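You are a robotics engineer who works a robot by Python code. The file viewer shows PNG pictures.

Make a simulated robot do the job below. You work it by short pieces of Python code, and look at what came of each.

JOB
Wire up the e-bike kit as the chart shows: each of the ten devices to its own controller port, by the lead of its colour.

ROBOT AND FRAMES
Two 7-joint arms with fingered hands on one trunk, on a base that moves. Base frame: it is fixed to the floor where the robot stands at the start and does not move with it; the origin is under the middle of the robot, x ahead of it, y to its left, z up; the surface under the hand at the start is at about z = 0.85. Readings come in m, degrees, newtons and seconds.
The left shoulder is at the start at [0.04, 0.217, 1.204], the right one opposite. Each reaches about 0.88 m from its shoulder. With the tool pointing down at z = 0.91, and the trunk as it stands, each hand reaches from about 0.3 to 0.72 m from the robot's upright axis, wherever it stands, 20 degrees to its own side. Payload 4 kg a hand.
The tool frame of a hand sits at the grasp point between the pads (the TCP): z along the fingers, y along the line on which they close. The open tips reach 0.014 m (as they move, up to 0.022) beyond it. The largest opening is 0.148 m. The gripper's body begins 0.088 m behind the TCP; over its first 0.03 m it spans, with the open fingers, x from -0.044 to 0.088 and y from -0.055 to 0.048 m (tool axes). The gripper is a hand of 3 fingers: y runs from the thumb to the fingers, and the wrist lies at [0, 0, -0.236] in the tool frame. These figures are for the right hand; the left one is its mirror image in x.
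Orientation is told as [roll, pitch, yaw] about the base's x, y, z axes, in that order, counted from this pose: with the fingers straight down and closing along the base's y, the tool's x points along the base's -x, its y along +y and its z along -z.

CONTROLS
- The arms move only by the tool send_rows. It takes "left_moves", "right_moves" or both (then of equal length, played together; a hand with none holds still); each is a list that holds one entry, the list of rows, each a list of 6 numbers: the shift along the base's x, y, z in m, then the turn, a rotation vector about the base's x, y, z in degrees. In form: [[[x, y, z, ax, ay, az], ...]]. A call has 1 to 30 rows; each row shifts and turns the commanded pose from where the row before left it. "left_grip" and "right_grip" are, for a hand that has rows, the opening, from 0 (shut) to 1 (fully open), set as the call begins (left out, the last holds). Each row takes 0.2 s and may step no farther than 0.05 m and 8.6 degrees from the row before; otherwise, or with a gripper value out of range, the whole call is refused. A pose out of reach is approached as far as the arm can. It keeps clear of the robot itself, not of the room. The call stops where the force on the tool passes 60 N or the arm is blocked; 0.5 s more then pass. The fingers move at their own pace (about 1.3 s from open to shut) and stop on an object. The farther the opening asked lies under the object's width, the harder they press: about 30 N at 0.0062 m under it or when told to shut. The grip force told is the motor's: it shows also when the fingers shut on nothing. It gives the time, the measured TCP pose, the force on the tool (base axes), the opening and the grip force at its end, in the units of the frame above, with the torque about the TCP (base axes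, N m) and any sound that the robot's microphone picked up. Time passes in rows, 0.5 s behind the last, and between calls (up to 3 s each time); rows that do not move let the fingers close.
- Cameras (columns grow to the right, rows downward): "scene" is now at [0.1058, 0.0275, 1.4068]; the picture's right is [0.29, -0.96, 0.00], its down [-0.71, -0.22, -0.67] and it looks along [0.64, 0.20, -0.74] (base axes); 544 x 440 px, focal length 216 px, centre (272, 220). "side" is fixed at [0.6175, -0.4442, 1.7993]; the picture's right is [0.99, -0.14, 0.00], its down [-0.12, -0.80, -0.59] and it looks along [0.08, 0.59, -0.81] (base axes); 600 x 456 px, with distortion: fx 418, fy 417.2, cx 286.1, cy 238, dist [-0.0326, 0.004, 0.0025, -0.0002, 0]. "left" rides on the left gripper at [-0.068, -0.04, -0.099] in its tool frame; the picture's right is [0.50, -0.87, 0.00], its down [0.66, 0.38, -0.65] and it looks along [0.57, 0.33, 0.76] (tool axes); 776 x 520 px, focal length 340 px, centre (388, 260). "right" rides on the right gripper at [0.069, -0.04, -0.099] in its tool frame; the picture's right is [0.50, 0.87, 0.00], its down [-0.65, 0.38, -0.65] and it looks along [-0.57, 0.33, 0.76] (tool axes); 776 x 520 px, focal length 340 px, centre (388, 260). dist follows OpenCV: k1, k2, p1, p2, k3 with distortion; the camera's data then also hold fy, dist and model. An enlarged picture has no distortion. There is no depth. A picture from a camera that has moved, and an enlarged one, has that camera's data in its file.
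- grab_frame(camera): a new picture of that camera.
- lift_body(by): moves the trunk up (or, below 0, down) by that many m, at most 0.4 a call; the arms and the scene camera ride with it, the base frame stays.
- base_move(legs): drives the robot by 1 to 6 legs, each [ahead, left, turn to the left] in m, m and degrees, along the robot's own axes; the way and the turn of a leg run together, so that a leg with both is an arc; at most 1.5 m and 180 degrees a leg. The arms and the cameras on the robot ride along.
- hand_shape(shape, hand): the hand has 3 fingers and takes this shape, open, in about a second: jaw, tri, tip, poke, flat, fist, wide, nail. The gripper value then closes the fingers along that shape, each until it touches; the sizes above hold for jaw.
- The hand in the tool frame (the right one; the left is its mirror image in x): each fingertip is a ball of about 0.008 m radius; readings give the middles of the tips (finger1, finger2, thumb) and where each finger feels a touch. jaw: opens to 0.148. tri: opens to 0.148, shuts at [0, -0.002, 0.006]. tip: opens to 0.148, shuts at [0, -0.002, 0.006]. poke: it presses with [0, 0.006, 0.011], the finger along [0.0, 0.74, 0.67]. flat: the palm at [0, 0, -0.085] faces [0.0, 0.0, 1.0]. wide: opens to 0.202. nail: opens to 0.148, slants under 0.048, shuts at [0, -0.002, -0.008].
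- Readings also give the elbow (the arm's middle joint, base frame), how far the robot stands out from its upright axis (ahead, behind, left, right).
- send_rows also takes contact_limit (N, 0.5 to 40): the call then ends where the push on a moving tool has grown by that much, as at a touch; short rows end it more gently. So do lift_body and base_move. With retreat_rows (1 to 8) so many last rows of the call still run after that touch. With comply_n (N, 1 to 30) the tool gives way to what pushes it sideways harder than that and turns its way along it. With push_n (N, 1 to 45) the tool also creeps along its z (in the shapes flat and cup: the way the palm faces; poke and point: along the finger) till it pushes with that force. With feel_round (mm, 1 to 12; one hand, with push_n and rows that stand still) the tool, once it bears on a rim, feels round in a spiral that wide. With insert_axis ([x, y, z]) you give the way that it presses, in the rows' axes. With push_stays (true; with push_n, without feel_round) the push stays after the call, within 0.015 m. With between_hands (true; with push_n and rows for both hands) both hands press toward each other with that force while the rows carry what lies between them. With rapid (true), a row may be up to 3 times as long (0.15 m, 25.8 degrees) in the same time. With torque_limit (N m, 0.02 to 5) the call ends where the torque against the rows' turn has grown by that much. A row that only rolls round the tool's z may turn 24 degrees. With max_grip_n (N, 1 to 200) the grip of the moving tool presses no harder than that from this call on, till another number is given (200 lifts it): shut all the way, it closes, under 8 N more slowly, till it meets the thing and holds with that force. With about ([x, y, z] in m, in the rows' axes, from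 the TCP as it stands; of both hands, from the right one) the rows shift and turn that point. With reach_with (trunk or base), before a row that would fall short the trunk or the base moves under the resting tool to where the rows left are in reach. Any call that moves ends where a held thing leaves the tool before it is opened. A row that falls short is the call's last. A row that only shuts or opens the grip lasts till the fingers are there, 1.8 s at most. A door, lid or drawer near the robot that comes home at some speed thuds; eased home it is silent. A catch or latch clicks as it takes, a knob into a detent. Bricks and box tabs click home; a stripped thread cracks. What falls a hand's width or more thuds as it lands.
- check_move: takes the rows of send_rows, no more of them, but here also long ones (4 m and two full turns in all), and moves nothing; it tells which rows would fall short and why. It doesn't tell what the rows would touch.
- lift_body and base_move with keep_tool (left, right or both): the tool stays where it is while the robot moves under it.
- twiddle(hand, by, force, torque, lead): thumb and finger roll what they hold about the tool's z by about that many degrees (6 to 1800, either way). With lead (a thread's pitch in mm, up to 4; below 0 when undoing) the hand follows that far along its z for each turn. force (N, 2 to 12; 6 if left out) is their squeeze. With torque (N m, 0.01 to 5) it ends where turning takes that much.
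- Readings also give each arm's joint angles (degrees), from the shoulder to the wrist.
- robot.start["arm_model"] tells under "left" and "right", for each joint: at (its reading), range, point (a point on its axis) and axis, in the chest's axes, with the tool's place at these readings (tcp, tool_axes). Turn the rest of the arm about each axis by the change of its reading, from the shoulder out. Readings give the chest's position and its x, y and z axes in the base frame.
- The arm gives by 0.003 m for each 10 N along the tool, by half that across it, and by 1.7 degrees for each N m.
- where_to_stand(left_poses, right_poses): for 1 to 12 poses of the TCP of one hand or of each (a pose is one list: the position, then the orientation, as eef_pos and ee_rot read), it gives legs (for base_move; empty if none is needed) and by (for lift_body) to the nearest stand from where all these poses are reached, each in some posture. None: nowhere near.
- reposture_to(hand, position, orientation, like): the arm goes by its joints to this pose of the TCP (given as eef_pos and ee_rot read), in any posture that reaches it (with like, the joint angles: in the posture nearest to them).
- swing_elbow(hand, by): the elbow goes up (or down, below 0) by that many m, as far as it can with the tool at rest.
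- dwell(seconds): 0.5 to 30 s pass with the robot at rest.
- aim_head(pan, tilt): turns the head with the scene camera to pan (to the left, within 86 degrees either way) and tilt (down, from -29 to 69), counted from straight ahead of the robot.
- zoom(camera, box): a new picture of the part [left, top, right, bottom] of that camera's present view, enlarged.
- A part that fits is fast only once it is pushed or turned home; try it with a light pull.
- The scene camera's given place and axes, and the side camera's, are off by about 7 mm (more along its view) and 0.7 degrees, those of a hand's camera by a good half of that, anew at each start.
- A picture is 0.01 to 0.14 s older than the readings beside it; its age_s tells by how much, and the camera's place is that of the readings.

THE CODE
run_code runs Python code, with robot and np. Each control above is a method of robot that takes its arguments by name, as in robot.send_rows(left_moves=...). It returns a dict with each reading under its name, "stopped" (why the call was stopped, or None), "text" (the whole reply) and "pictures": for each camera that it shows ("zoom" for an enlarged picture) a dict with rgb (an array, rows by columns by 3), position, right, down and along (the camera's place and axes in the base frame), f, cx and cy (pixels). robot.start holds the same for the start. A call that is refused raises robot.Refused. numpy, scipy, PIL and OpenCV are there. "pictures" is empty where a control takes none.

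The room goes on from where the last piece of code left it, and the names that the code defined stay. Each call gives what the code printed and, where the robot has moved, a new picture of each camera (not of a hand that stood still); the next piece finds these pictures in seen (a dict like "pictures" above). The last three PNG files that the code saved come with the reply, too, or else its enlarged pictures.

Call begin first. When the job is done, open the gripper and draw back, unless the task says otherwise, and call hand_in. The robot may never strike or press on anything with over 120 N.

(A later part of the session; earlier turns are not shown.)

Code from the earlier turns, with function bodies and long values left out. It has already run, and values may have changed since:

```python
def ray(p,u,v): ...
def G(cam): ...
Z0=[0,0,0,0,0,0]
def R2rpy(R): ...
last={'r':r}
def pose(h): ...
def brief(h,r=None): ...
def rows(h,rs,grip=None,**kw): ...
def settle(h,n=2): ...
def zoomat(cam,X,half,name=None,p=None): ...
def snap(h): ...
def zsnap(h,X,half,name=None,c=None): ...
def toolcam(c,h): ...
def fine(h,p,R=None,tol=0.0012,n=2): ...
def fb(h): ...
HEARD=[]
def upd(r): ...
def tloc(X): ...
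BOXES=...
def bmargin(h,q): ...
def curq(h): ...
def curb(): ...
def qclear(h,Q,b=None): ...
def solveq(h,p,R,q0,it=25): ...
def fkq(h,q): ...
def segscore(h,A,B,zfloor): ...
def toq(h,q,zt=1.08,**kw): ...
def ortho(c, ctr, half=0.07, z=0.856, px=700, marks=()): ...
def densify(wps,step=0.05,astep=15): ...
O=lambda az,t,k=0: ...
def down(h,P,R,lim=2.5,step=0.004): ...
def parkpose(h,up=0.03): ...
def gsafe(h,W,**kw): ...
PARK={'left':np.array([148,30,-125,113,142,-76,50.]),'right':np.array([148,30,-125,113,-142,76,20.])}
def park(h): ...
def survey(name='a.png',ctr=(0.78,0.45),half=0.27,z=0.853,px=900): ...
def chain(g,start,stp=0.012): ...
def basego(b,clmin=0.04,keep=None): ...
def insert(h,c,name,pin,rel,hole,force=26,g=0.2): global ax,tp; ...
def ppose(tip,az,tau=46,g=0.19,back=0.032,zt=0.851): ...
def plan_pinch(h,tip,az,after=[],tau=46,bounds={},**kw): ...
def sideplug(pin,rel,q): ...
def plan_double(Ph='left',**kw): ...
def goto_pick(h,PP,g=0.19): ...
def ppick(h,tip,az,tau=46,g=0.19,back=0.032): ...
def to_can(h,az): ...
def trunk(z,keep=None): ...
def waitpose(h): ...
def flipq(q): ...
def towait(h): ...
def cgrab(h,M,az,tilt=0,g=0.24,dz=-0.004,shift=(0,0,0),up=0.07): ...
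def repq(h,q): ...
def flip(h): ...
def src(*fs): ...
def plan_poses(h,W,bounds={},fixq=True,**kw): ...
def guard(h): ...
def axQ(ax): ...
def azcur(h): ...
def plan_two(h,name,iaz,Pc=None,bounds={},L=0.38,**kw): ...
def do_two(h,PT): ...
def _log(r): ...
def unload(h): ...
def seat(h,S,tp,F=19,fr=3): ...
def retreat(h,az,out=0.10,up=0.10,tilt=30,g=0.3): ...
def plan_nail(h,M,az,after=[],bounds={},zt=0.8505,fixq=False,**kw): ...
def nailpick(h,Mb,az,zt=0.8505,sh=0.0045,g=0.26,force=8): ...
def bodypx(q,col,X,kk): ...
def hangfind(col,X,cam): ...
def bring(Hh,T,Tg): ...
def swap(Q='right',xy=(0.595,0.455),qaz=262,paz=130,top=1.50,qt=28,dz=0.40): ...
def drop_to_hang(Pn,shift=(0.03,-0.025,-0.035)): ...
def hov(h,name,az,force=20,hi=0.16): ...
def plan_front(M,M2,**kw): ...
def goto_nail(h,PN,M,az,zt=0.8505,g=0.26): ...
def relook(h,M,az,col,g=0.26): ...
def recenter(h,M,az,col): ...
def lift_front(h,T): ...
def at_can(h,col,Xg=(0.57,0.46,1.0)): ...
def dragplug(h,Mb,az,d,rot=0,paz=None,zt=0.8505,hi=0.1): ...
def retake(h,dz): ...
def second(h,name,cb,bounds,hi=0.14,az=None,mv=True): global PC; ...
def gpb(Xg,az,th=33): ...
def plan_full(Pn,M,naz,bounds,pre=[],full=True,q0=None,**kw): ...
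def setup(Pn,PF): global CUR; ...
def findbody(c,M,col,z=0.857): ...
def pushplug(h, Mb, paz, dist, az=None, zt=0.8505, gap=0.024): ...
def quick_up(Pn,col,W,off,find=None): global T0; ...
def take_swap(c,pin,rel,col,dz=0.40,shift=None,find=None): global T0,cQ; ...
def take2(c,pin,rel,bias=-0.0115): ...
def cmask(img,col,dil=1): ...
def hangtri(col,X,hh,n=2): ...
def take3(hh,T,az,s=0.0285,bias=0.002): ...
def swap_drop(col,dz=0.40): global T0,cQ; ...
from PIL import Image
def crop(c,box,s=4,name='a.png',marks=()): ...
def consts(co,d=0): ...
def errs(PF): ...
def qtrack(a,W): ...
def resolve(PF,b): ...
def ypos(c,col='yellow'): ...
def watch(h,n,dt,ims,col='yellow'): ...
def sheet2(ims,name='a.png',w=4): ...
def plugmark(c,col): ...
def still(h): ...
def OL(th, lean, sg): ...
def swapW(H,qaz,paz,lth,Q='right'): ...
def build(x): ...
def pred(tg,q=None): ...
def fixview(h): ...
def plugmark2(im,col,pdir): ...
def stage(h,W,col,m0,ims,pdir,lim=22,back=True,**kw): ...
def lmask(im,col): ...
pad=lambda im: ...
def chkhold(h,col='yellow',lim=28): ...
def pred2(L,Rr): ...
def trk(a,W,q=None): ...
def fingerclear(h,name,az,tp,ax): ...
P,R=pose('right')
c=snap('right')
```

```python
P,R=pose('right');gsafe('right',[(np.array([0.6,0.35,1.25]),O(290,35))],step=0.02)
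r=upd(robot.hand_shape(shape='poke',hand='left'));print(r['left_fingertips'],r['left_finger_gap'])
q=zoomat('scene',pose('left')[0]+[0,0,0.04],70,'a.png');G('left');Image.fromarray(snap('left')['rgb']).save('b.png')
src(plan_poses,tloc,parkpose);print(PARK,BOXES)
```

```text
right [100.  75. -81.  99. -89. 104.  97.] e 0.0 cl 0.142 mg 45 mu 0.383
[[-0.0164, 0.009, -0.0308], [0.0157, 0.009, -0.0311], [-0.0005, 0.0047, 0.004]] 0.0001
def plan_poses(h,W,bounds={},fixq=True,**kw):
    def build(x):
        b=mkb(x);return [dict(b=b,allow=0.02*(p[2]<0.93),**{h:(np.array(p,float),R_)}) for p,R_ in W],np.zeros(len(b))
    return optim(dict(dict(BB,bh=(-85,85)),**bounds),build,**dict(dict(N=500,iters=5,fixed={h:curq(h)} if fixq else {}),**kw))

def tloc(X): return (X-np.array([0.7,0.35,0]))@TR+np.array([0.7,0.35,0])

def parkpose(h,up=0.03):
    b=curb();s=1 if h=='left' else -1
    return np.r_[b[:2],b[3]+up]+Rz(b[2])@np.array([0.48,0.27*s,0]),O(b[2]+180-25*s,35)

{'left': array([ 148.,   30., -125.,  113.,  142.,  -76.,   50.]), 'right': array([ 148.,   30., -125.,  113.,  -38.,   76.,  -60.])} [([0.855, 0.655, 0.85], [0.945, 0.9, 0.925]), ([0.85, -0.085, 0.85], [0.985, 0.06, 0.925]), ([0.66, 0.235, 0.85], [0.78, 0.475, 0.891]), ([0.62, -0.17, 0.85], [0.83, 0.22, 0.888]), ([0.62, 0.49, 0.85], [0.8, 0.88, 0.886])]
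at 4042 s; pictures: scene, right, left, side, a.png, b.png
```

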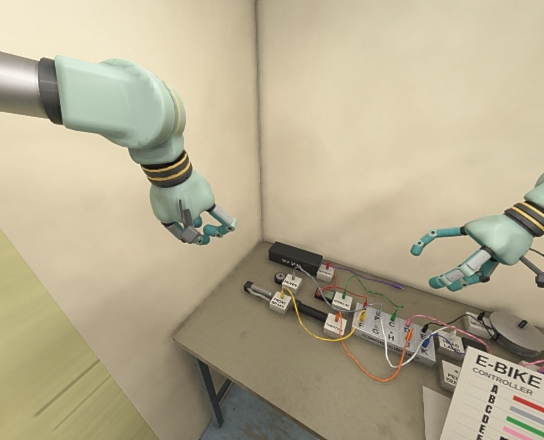

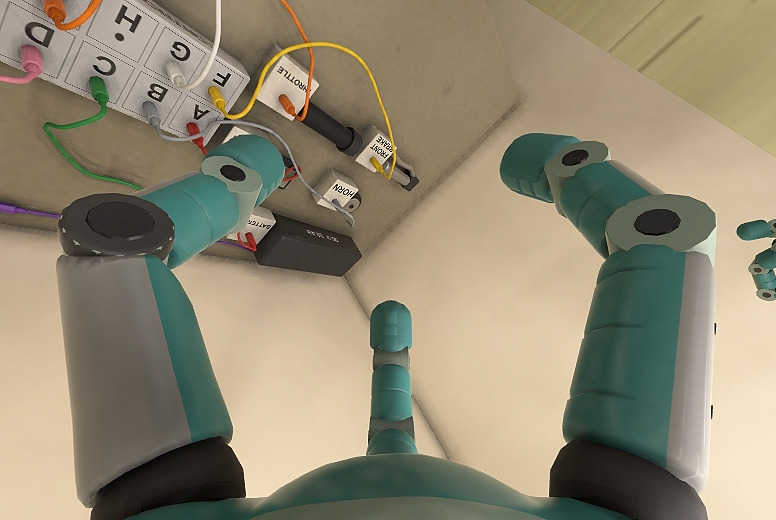

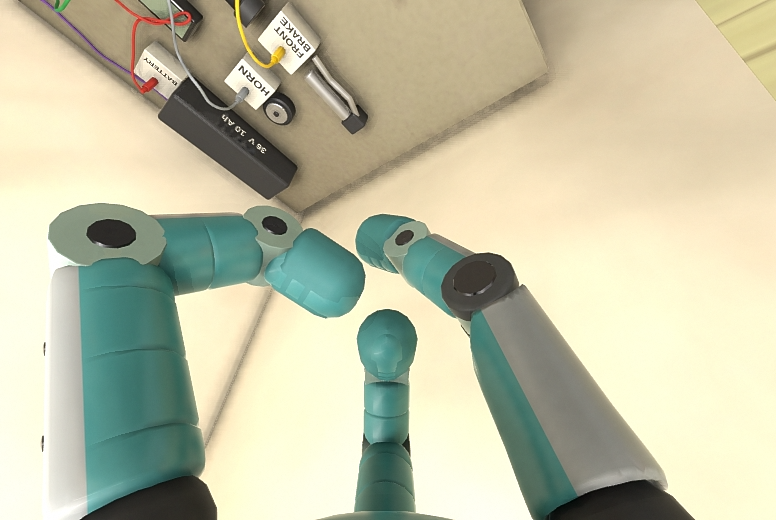

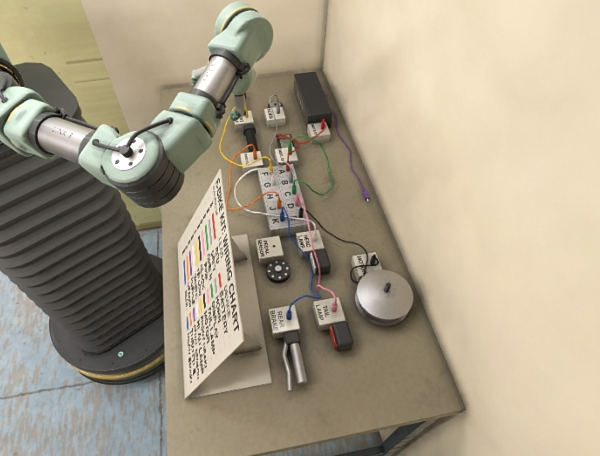

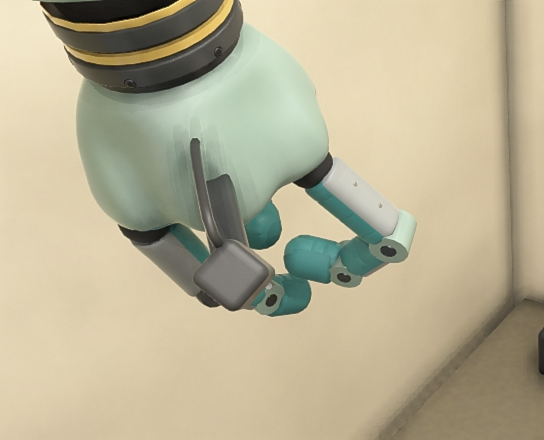

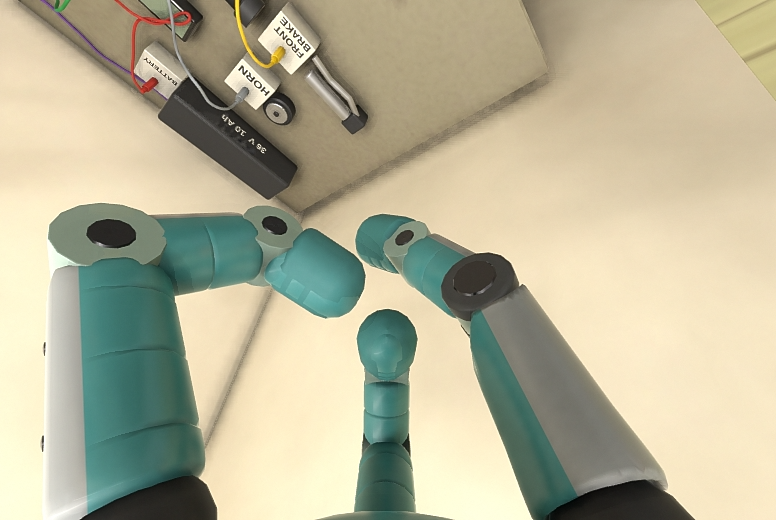

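```python
cl=snap('left');t=toolcam(cl,'left')
def onpl(uv,n,d0):
    o,d=ray(t,*uv);n=np.array(n,float);return o+d*((d0-o@n)/(d@n))
def rad(X,px): return px*((X-t['position'])@t['along'])/t['f']
for nm,uv,px in [('th dist',(405,237),18),('th mid',(478,281),37)]:
    X=onpl(uv,(1,0,0),-0.009);print(nm,X.round(4),rad(X,px).round(4))
n=np.array([np.cos(np.radians(240)),np.sin(np.radians(240)),0])
for nm,uv,px in [('f dist',(272,226),29),('f mid',(108,233),58)]:
    X=onpl(uv,n,0.009);print(nm,(X-n*0.009).round(4),rad(X,px).round(4))
```

```text
th dist [-0.009  -0.0111 -0.0105] 0.0058
th mid [-0.009  -0.0297 -0.0402] 0.0088
f dist [-0.0351  0.0203 -0.0256] 0.0076
f mid [-0.0578  0.0333 -0.0467] 0.011
at 4042 s; pictures: none, as the robot has not moved
```

```python
park('right')
Rk=O(0,-35);TIP=np.array([-0.0005,0.0047,0.004])
def tipP(X,R=Rk): return np.array(X,float)-R@TIP
MP=np.array([0.90,0.30])
Wk=[(tipP([0.93,0.44,1.05]),Rk),(tipP([0.975,0.44,0.859]),Rk),(tipP([0.90,0.31,0.859]),Rk),(np.r_[MP,1.0],O(0,0)),(np.r_[MP,0.85],O(0,0)),(np.array([0.905,0.31,0.95]),OL(5,20,1)),(np.array([0.915,0.33,1.1]),OL(20,55,1)),(np.array([0.92,0.36,1.25]),OL(35,75,1)),(np.array([0.92,0.40,1.42]),OL(45,85,1)),(np.array([0.91,0.42,1.55]),OL(45,85,1))]
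PK=plan_poses('left',Wk,bounds=dict(bx=(0,0.03),by=(0.15,0.68),bh=(-88,-30),bz=(1.1,1.333)),fixq=False,N=900,iters=7)
errs(PK)
for s in PK['steps']: print(s['qleft'].round(0))
```

```text
transit score 0.052 [[148.0, 30.0, -125.0, 113.0, -38.0, 76.0, -60.0]]
score 33.1 mg 28 cl 0.038 mu 1.000 err 0.0009 b [  0.077   0.304 -68.663   1.222] {'bx': 0.0, 'by': 0.3, 'bh': -68.66, 'bz': 1.22}
   left [ -27.   62.   76.   86.   78. -119. -119.] [   3.  106.  103.   44.   94. -114.  -86.]
[('left', np.float64(0.0), np.float64(0.0), np.float64(0.063), np.float64(39.0))]
[('left', np.float64(0.0), np.float64(0.0), np.float64(0.018), np.float64(32.0))]
[('left', np.float64(0.0), np.float64(0.0), np.float64(0.052), np.float64(51.0))]
[('left', np.float64(0.0001), np.float64(0.0), np.float64(0.042), np.float64(29.0))]
[('left', np.float64(0.0), np.float64(0.0), np.float64(0.042), np.float64(28.0))]
[('left', np.float64(0.0), np.float64(0.0), np.float64(0.041), np.float64(37.0))]
[('left', np.float64(0.0), np.float64(0.0), np.float64(0.067), np.float64(45.0))]
[('left', np.float64(0.0), np.float64(0.0), np.float64(0.076), np.float64(51.0))]
[('left', np.float64(0.0), np.float64(0.0), np.float64(0.08), np.float64(42.0))]
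[('left', np.float64(0.0), np.float64(0.0), np.float64(0.089), np.float64(32.0))]
[ -27.   62.   76.   86.   78. -119. -119.]
[ -20.   56.   53.   63.   59.  -75. -140.]
[ -15.   50.   39.   89.   55.  -94. -109.]
[  33.   77.   -2.   50.  111. -135. -101.]
[  22.   67.    1.   40.   92. -108. -122.]
[  -7.   74.   36.   49.  114. -111. -118.]
[ -17.   66.   81.   63.  119. -116. -103.]
[ -14.   66.   96.   76.  112. -108.  -90.]
[  -8.   82.  105.   72.  101. -110.  -80.]
[   3.  106.  103.   44.   94. -114.  -86.]
at 4047 s; pictures: scene, right, side
```

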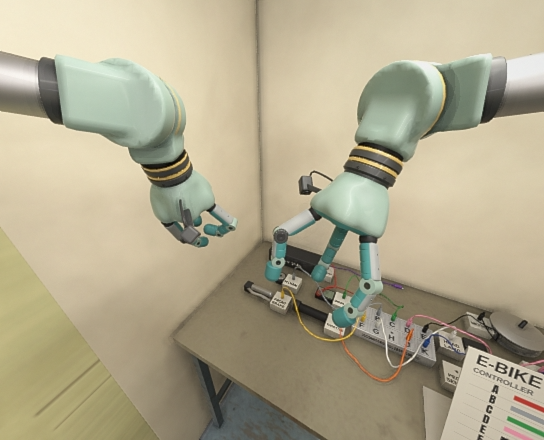

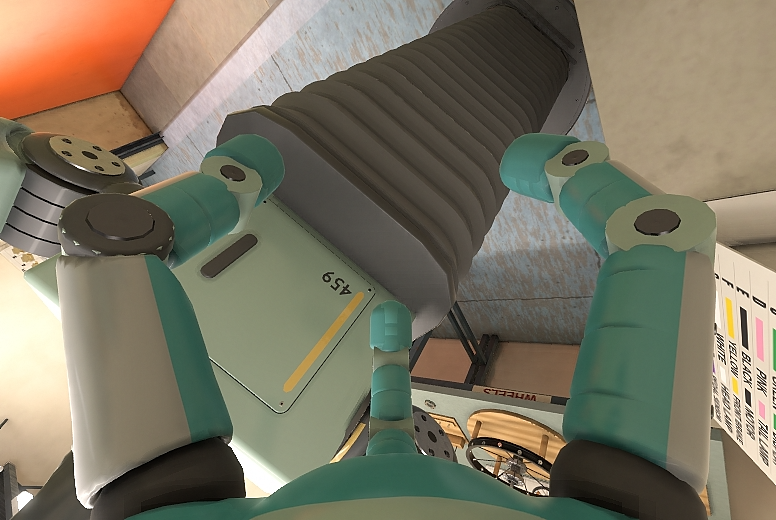

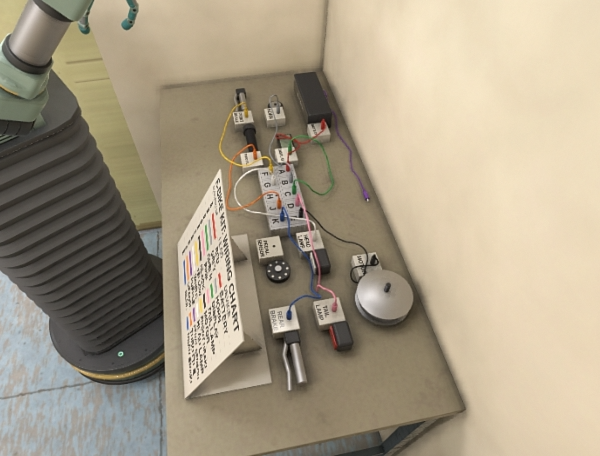

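```python
b=PK['steps'][0]['b'];basego(b);trunk(b[3]);print(curb())
Rk0=O(0,-35);P0k=tipP([0.90,0.42,1.08])
best=[]
for q0 in [s['qleft'] for s in PK['steps'][:5]]+[np.array([85,35,-78,80,115,-100,-100.]),np.array([100,70,-100,80,115,-100,-100.])]:
    q,e=solveq('left',P0k,Rk0,q0,40);print(q.round(0),round(e,4),qclear('left',q[None])[0].round(3),bmargin('left',q[None]).round(0),qclear('left',q[None])[3][0,3].round(3))
```

```text
base path tr 0.067 99
base [  0.0759   0.3038 -68.3      1.3295] None
trunk [0.079, 0.2995, 1.2214] None
[  0.0759   0.3038 -68.2      1.2214]
[ -32.   63.   79.   95.   88. -128. -106.] 0.0 [0.093] [34.] [0.581 0.533 1.104]
[ -32.   63.   79.   95.   88. -128. -106.] 0.0 [0.093] [34.] [0.581 0.533 1.104]
[ -32.   63.   79.   95.   88. -128. -106.] 0.0 [0.093] [34.] [0.581 0.533 1.104]
[ -32.   63.   79.   95.   88. -128. -106.] 0.0 [0.093] [34.] [0.581 0.533 1.104]
[ -32.   63.   79.   95.   88. -128. -106.] 0.0 [0.093] [34.] [0.581 0.533 1.104]
[  87.  117.  -79.   95.   93.  -89. -106.] 0.0 [0.093] [30.] [0.555 0.597 1.236]
[  90.  116.  -80.   95.   92.  -91. -106.] 0.0 [0.093] [31.] [0.556 0.596 1.227]
at 4054 s; pictures: scene, right, left, side
```

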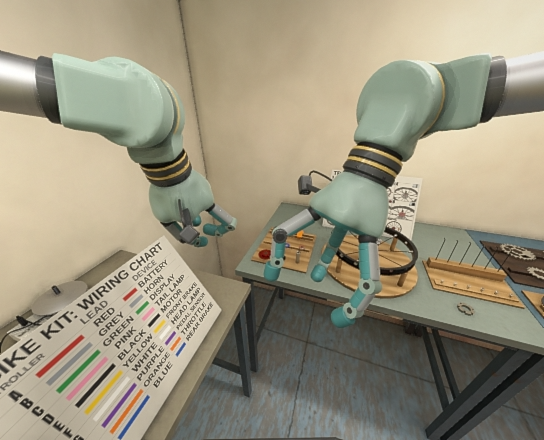

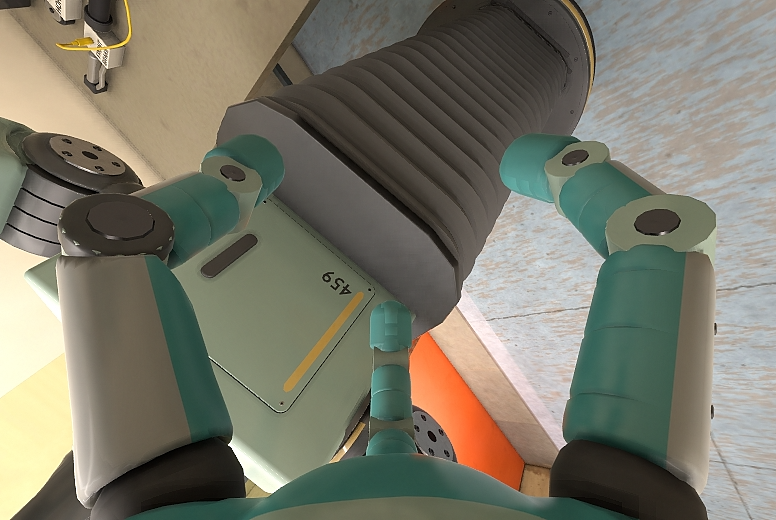

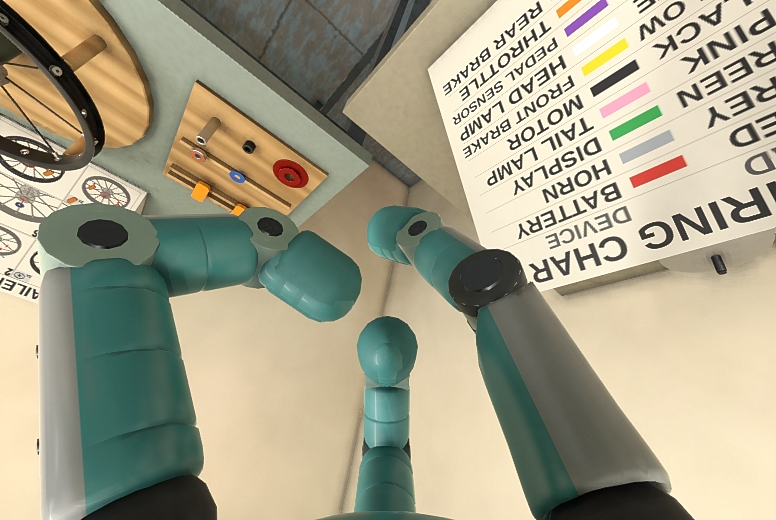

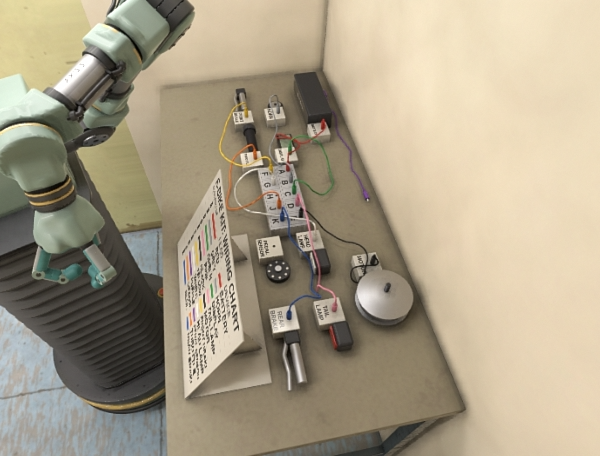

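```python
qS=solveq('left',P0k,Rk0,np.array([100,70,-100,80,115,-100,-100.]),40)[0];q=qS.copy();cur=(P0k,Rk0)
for w in Wk:
    for Pi,Ri in densify([cur,w])[1:]: q,e=solveq('left',Pi,Ri,q,8)
    cur=w;cl_,p_,R_,pts=qclear('left',q[None]);print(w[0].round(3),q.round(0),round(e,4),cl_.round(3),bmargin('left',q[None]).round(0),'elbow',pts[0,3].round(2))
```

```text
[0.932 0.44  1.056] [  91.  115.  -86.   86.   90.  -81. -115.] 0.0 [0.063] [32.] elbow [0.56 0.59 1.22]
[0.977 0.44  0.865] [  67.   97. -115.   62.   91.  -26. -122.] 0.0 [0.018] [32.] elbow [0.62 0.5  1.22]
[0.902 0.31  0.865] [ 47.  96. -86.  89.  62. -49. -74.] 0.0 [0.052] [51.] elbow [0.63 0.48 1.23]
[0.9 0.3 1. ] [  62.   84.  -52.   49.  121. -118. -108.] 0.0 [0.042] [37.] elbow [0.65 0.42 1.21]
[0.9  0.3  0.85] [  37.   76.  -46.   40.  116.  -91. -126.] 0.0 [0.042] [28.] elbow [0.65 0.4  1.15]
[0.905 0.31  0.95 ] [  30.   94.  -54.   49.  150.  -79. -137.] 0.0 [0.041] [14.] elbow [0.64 0.47 1.23]
[0.915 0.33  1.1  ] [ 127.  112.  -95.   62.  134.  -90. -117.] 0.0 [0.067] [30.] elbow [0.58 0.55 1.16]
[0.92 0.36 1.25] [ 129.  116.  -76.   76.  122.  -80. -101.] 0.0 [0.076] [31.] elbow [0.57 0.57 1.14]
[0.92 0.4  1.42] [115. 105. -42.  72. 110. -88. -86.] 0.0 [0.08] [42.] elbow [0.59 0.55 1.21]
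[0.91 0.42 1.55] [ 156.   65.  -15.   43.   65. -128.  -90.] 0.0 [0.089] [14.] elbow [0.61 0.43 1.38]
at 4054 s; pictures: none, as the robot has not moved
```

```python
toq('left',qS,zt=1.18)
r=rows('left',[Z0]*3);print(r['left_fingertips'],pose('left')[0],curq('left'))
gsafe('left',[(tipP([0.93,0.42,0.97]),Rk)],step=0.012,contact_limit=2.5);settle('left',1)
c=snap('left');Image.fromarray(ortho(c,(0.95,0.39),0.11,0.8525,880)).save('a.png');print(last['r']['left_fingertips'],curq('left'))
```

```text
transit score 0.059 [[122.0, 73.0, -80.0, 97.0, 120.0, -90.0, -13.0], [76.0, 115.0, -56.0, 89.0, 104.0, -103.0, -106.0]]
Traceback (most recent call last):
  File "code383", line 1, in <module>
    toq('left',qS,zt=1.18)
    ~~~^^^^^^^^^^^^^^^^^^^
  File "code76", line 38, in toq
    transit(h,q1,**kw)
    ~~~~~~~^^^^^^^^^^^
  File "code76", line 32, in transit
    if np.abs(curq(h)-q).max()>25: raise Exception('posture differs '+str(curq(h)))
                                   ^^^^^^^^^^^^^^^^^^^^^^^^^^^^^^^^^^^^^^^^^^^^^^^^
Exception: posture differs [ 145.4   71.5 -109.9   98.1  122.2  -79.6  -17.1]
at 4057 s; pictures: scene, left, side
```

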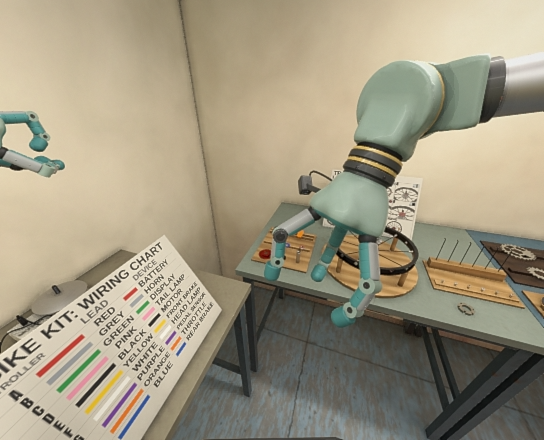

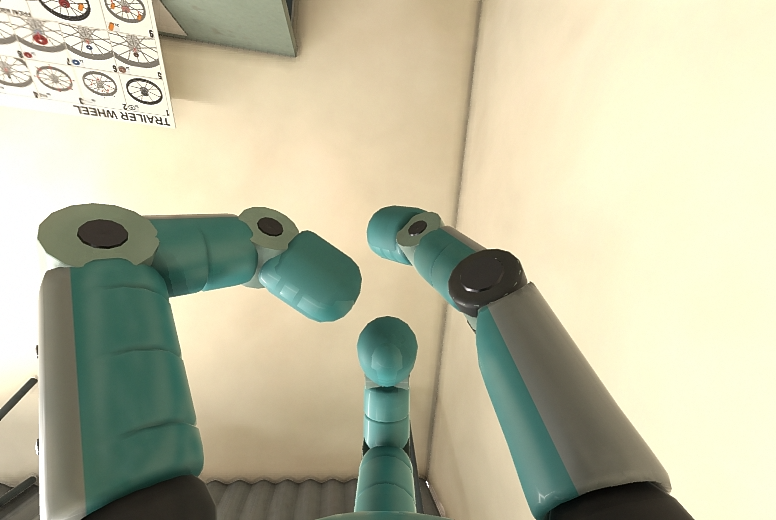

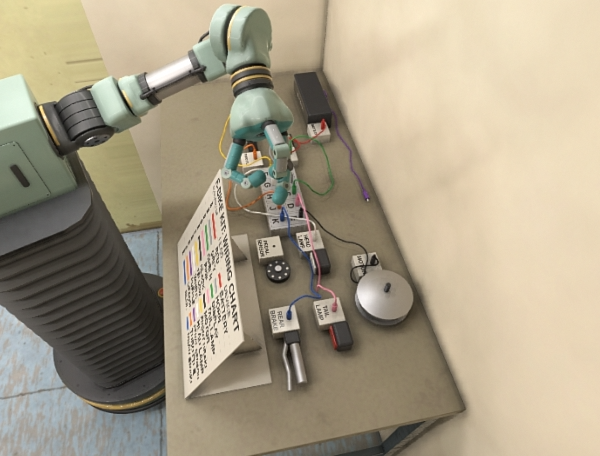

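```python
print(pose('left')[0])
gsafe('left',[(np.array([0.80,0.25,1.27]),O(20,-50)),(tipP([0.90,0.42,1.15]),Rk)],step=0.02,astep=5);print(curq('left'),qclear('left',curq('left')[None])[3][0,3])
gsafe('left',[(tipP([0.93,0.42,0.97]),Rk)],step=0.012,contact_limit=2.5);settle('left',1)
c=snap('left');Image.fromarray(ortho(c,(0.95,0.39),0.11,0.8525,880)).save('a.png');print(last['r']['left_fingertips'],curq('left'))
```

```text
[ 0.6629 -0.0404  1.3413]
left [ 118.  110.  -79.   91.   99. -124. -102.] e 0.2998 cl 0.093 mg 1 mu 0.37
Traceback (most recent call last):
  File "code384", line 2, in <module>
    gsafe('left',[(np.array([0.80,0.25,1.27]),O(20,-50)),(tipP([0.90,0.42,1.15]),Rk)],step=0.02,astep=5);print(curq('left'),qclear('left',curq('left')[None])[3][0,3])
    ~~~~~^^^^^^^^^^^^^^^^^^^^^^^^^^^^^^^^^^^^^^^^^^^^^^^^^^^^^^^^^^^^^^^^^^^^^^^^^^^^^^^^^^^^^^^^^^^^^^^
  File "code144", line 12, in gsafe
    return safe(h,W,**kw)
  File "code33", line 23, in safe
    if not t.startswith('every'): raise Exception(t)
                                  ^^^^^^^^^^^^^^^^^^
Exception: left hand would fall short: row 7, 8, 9, 10, 11, 12 (row 7: joint 1, 6 at its end (1 is at the shoulder); short by 0.048 m and 12.0 degrees; another posture of the arm reaches the last pose; with reach_with the robot looks for a place from which the rows are in reach)
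left fingertips at the last pose, as now bent (base frame): [[0.875, 0.435, 1.177], [0.876, 0.402, 1.177], [0.905, 0.419, 1.151]]
at 4057 s; pictures: scene, side
```

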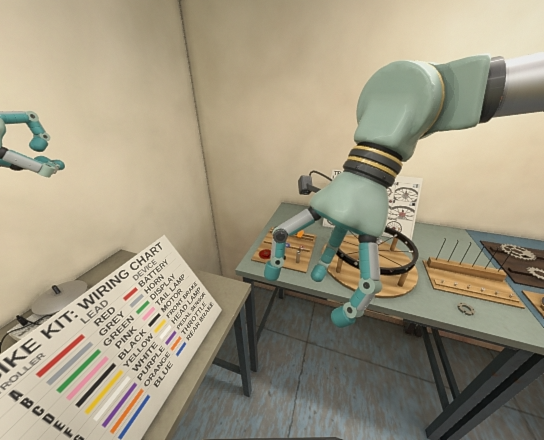

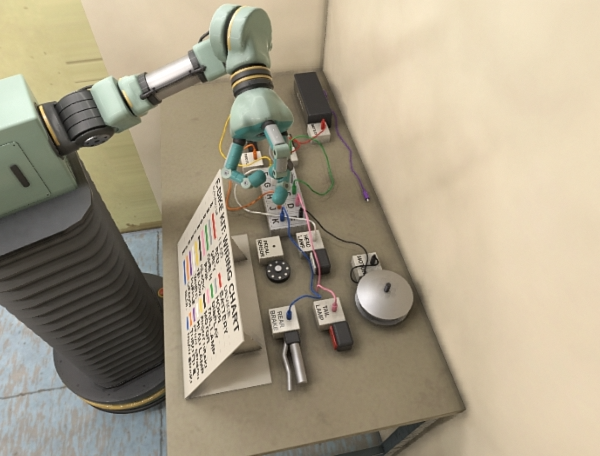

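```python
def elbow(h,q=None): return qclear(h,(curq(h) if q is None else q)[None])[3][0,3]
def repo(h,q):
    p,R=fkq(h,q);r=upd(robot.reposture_to(hand=h,position=list(map(float,p)),orientation=list(map(float,R2rpy(R))),like=list(map(float,q))))
    print('q',curq(h),'elbow',elbow(h).round(2),elbow(h,q).round(2),r['stopped']);return r
qg=solveq('left',tipP([0.88,0.42,1.17]),Rk,qS,40)[0];print(qg,segscore('left',curq('left')[None],qg[None],1.1))
Qm=np.linspace(curq('left'),qg,12);cl_,p_,_,pts=qclear('left',Qm);print(cl_.round(3),p_.round(2),pts[:,3,2].round(2))
```

```text
[  73.4249  118.2744  -57.5282   94.7073  104.7315  -99.7091 -103.3639] [0.0452]
[0.149 0.135 0.126 0.123 0.126 0.134 0.147 0.149 0.134 0.124 0.117 0.113] [[ 0.66 -0.04  1.35]
 [ 0.69 -0.03  1.31]
 [ 0.72 -0.01  1.28]
 [ 0.75  0.02  1.24]
 [ 0.77  0.06  1.21]
 [ 0.8   0.1   1.18]
 [ 0.82  0.14  1.16]
 [ 0.84  0.2   1.14]
 [ 0.86  0.25  1.14]
 [ 0.87  0.31  1.14]
 [ 0.88  0.37  1.15]
 [ 0.88  0.42  1.18]] [1.34 1.31 1.28 1.26 1.24 1.23 1.22 1.22 1.23 1.24 1.26 1.28]
at 4057 s; pictures: none, as the robot has not moved
```

```python
repo('left',qg)
gsafe('left',[(tipP([0.93,0.42,0.97]),Rk)],step=0.012,contact_limit=2.5);settle('left',1)
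c=snap('left');Image.fromarray(ortho(c,(0.95,0.39),0.11,0.8525,880)).save('a.png');print(last['r']['left_fingertips'],curq('left'),elbow('left'))
```

```text
q [  69.5  120.1  -55.9   96.3  105.7  -97.1 -102.7] elbow [0.54 0.6  1.29] [0.55 0.6  1.28] None
left [  76.  112.  -95.   86.   82.  -58. -109.] e 0.0 cl 0.063 mg 28 mu 0.425
[[-0.0168, 0.0098, -0.0318], [0.0165, 0.0095, -0.0318], [-0.0004, -0.0007, 0.0048]] [  81.7  113.   -96.3   88.    81.1  -61.7 -107.4] [0.5713 0.5784 1.2358]
at 4071 s; pictures: scene, left, side, a.png
```

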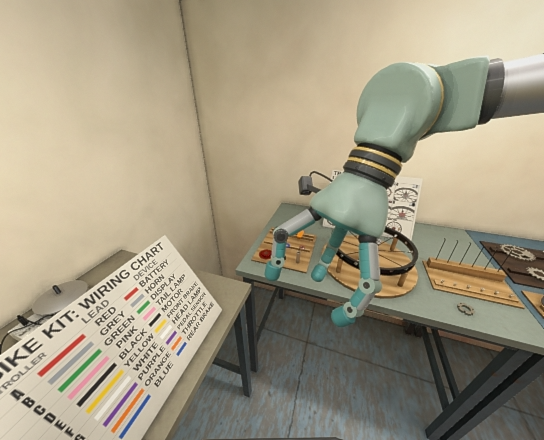

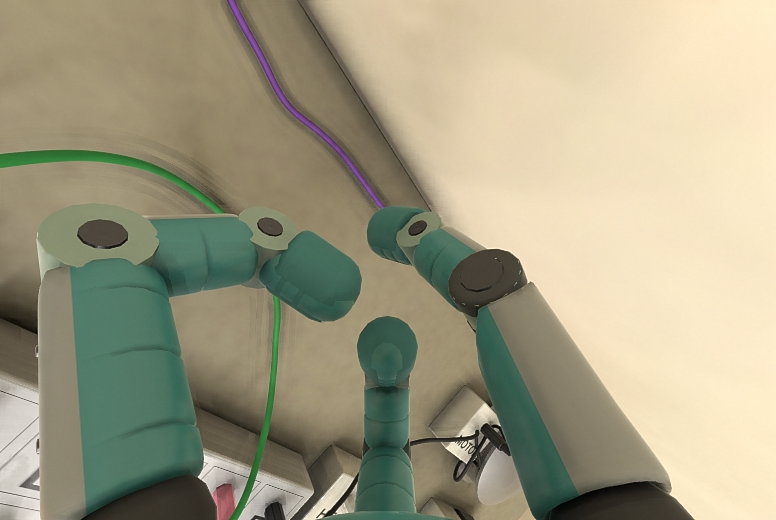

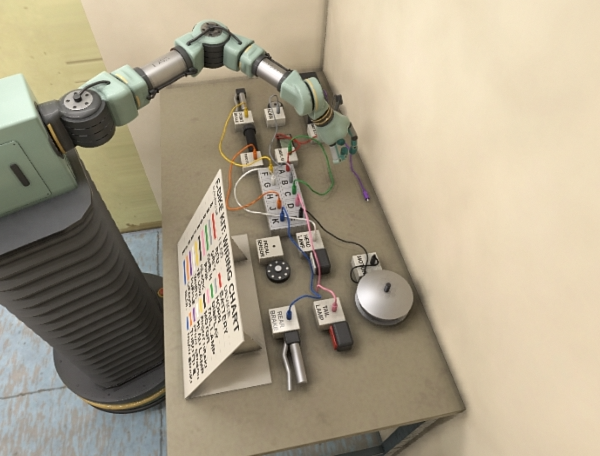

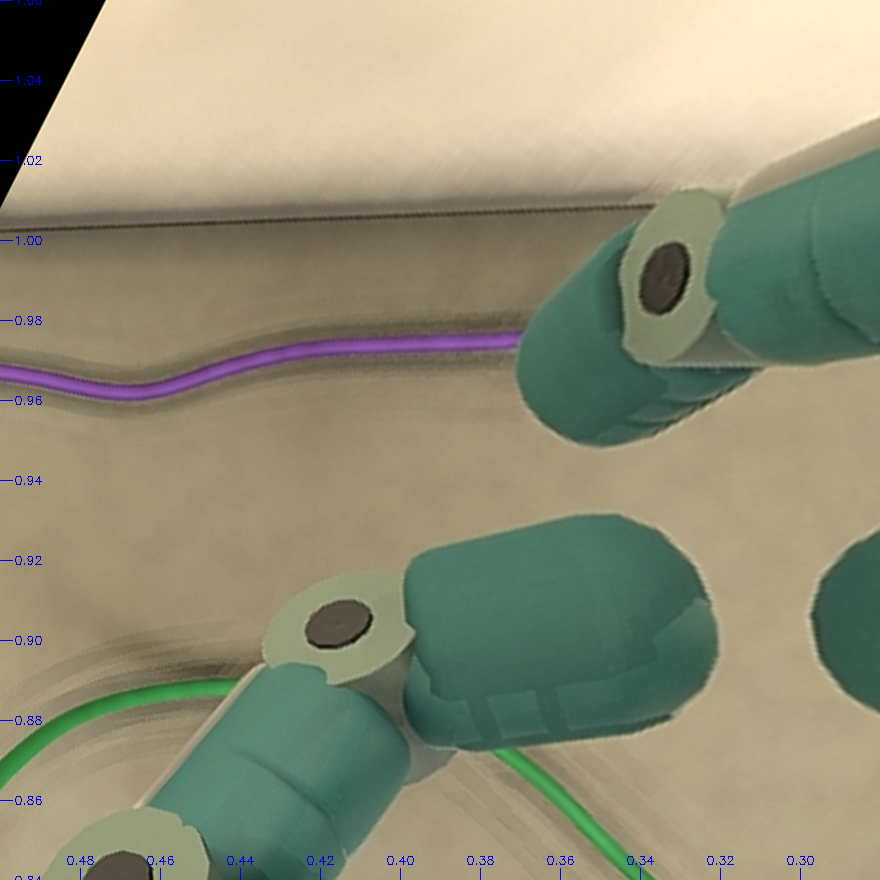

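```python
TIP=np.array(last['r']['left_fingertips'][2]);CLMIN=0.0
try:
    gsafe('left',[(tipP([0.975,0.445,0.90]),Rk)],step=0.008,contact_limit=2);fine('left',tipP([0.982,0.445,0.885]),Rk,tol=0.0008);brief('left')
    c=snap('left');Image.fromarray(ortho(c,(0.96,0.41),0.07,0.8525,700,marks=[((0.982,0.445),0.008)])).save('b.png')
    st=down('left',tipP([0.982,0.445,0.8575]),Rk,lim=2,step=0.002);print(st);P,R=pose('left');print(P+R@TIP);fb('left')
finally: CLMIN=0.015
q=zoomat('side',np.array([0.96,0.39,0.87]),45,'a.png');print(curq('left'))
```

```text
left [  72.  103. -108.   68.   88.  -35. -122.] e 0.0 cl 0.022 mg 38 mu 0.416
left t 4076.9 pos [0.9773, 0.4448, 0.887] rot [-35.0, -0.4, 89.7] F [0.0, 0.2, 0.1] gap 0.0001 gf 0.0 stop None
STOP stopped in row 14 (left hand): the force on the tool changed by as much as was asked; the commanded pose now lies on the row's line, as far along as the tool got
stopped in row 14 (left hand): the force on the tool changed by as much as was asked; the commanded pose now lies on the row's line, as far along as the tool got
[0.9848 0.4435 0.8594]
  gap 0.0001 gf 0.0 F [-0.2, 0.0, -1.0] tips [[-0.0168, 0.0098, -0.0318], [0.0165, 0.0095, -0.0318], [0.0002, 0.0008, 0.0044]] touch None
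[  80.1   99.5 -121.4   63.4   88.6  -30.  -122.3]
at 4081 s; pictures: scene, left, side, b.png, a.png
```

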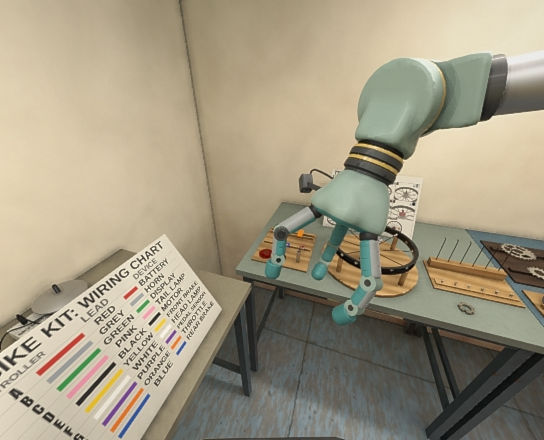

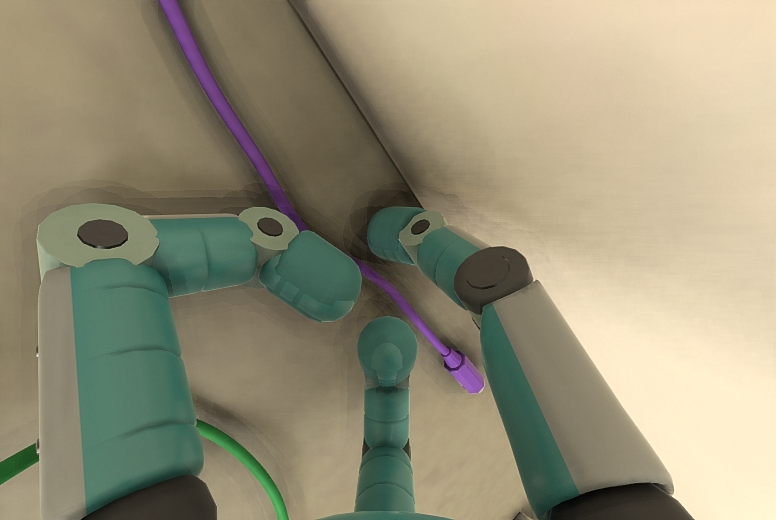

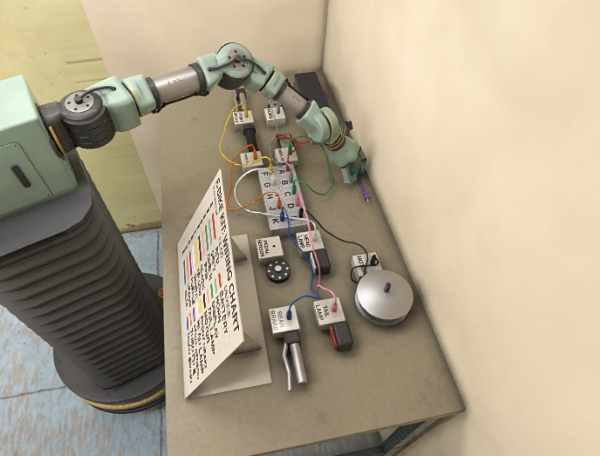

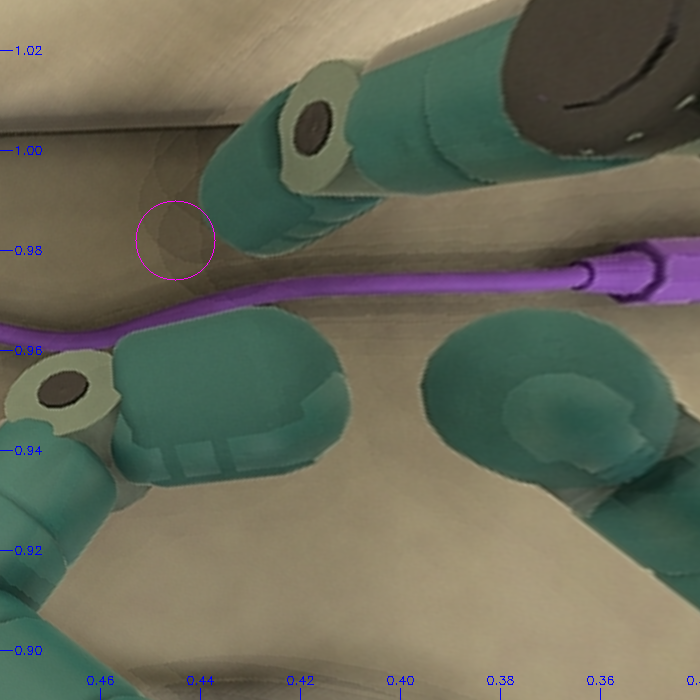

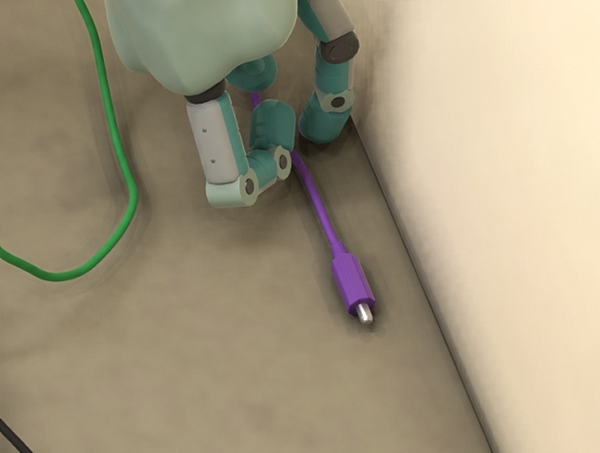

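```python
def rake(pts,z=0.8598,lim=4):
    global CLMIN
    CLMIN=0.0
    try: r=gsafe('left',[(tipP([x,y,z]),Rk) for x,y in pts],step=0.004,contact_limit=lim)
    finally: CLMIN=0.015
    P,R=pose('left');print('tip',P+R@TIP,r['left_force'],r.get('left_touch'),curq('left'),elbow('left').round(2))
    q=zoomat('side',np.array([0.93,0.35,0.87]),50,'a.png');c=snap('left');Image.fromarray(ortho(c,(P[0],P[1]),0.09,0.856,700)).save('b.png')
rake([(0.982,0.41),(0.974,0.385),(0.958,0.368),(0.945,0.36)])
```

```text
left [ 48.  97. -91.  78.  69. -37. -90.] e 0.0 cl 0.017 mg 37 mu 0.406
tip [0.9432 0.3597 0.8596] [-0.2, 0.2, -0.1] None [  79.    98.7 -114.6   80.5   67.   -44.1  -90.8] [0.62 0.51 1.21]
at 4087 s; pictures: scene, left, side, a.png, b.png
```

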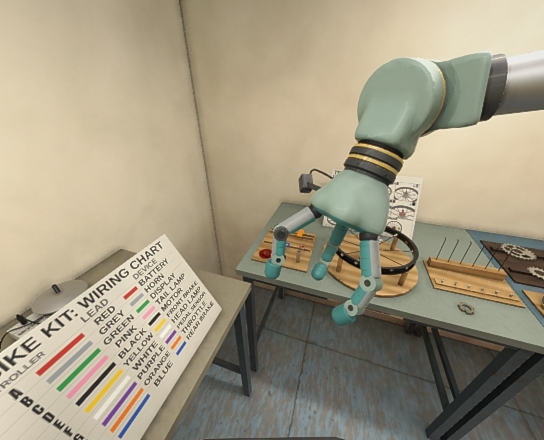

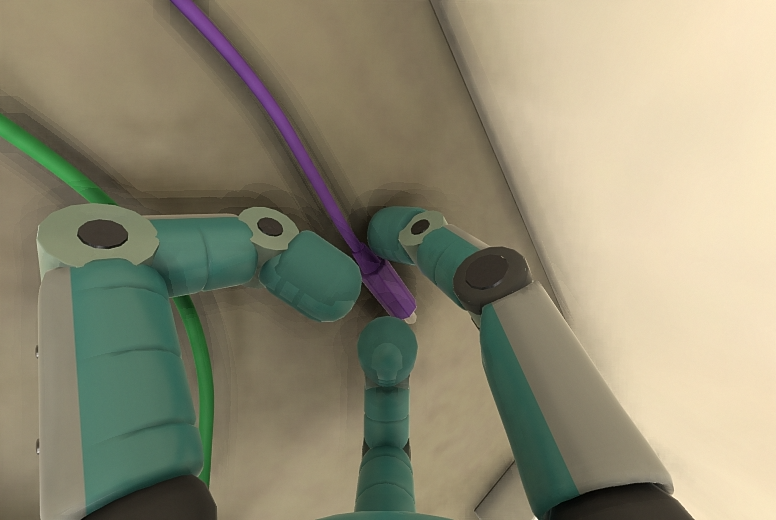

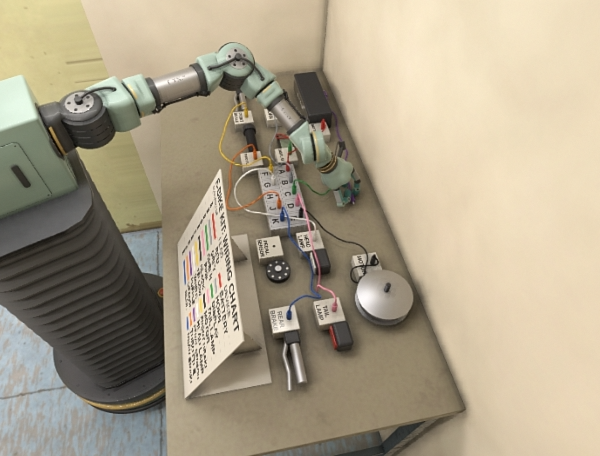

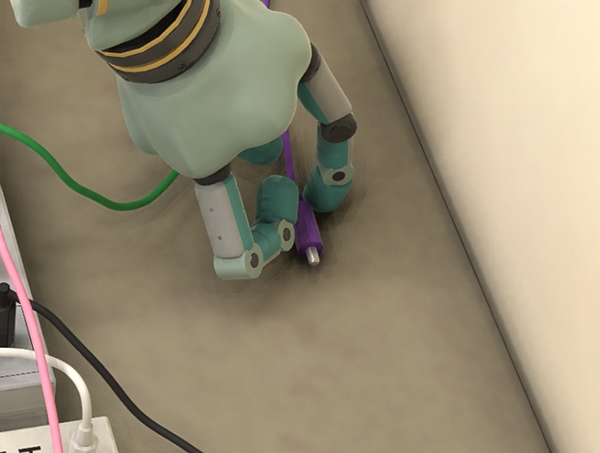

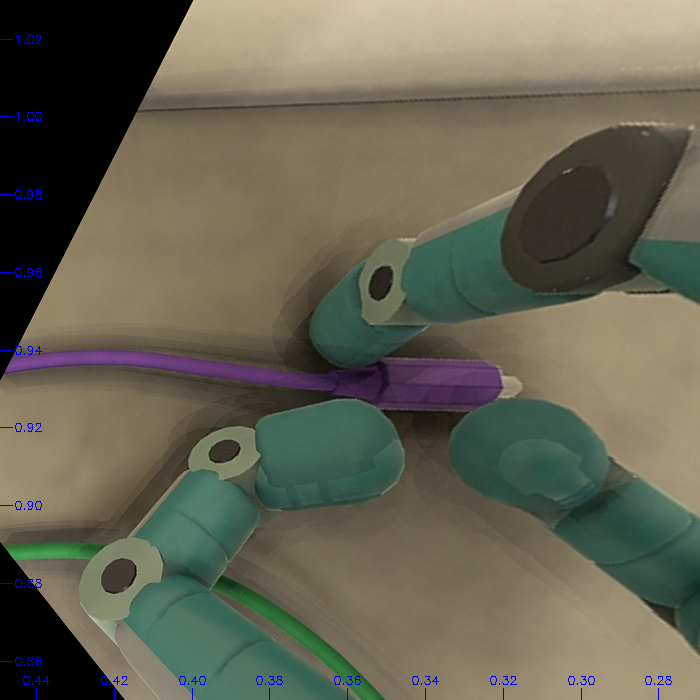

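```python
rake([(0.930,0.347),(0.915,0.330),(0.903,0.318)])
```

```text
left [ 56.  97. -95.  90.  61. -49. -75.] e 0.0 cl 0.05 mg 41 mu 0.408
tip [0.9026 0.3189 0.8601] [-0.1, 0.7, -0.6] None [  78.4   98.5 -112.4   91.6   61.3  -53.8  -76.9] [0.62 0.5  1.21]
at 4091 s; pictures: scene, left, side, a.png, b.png
```

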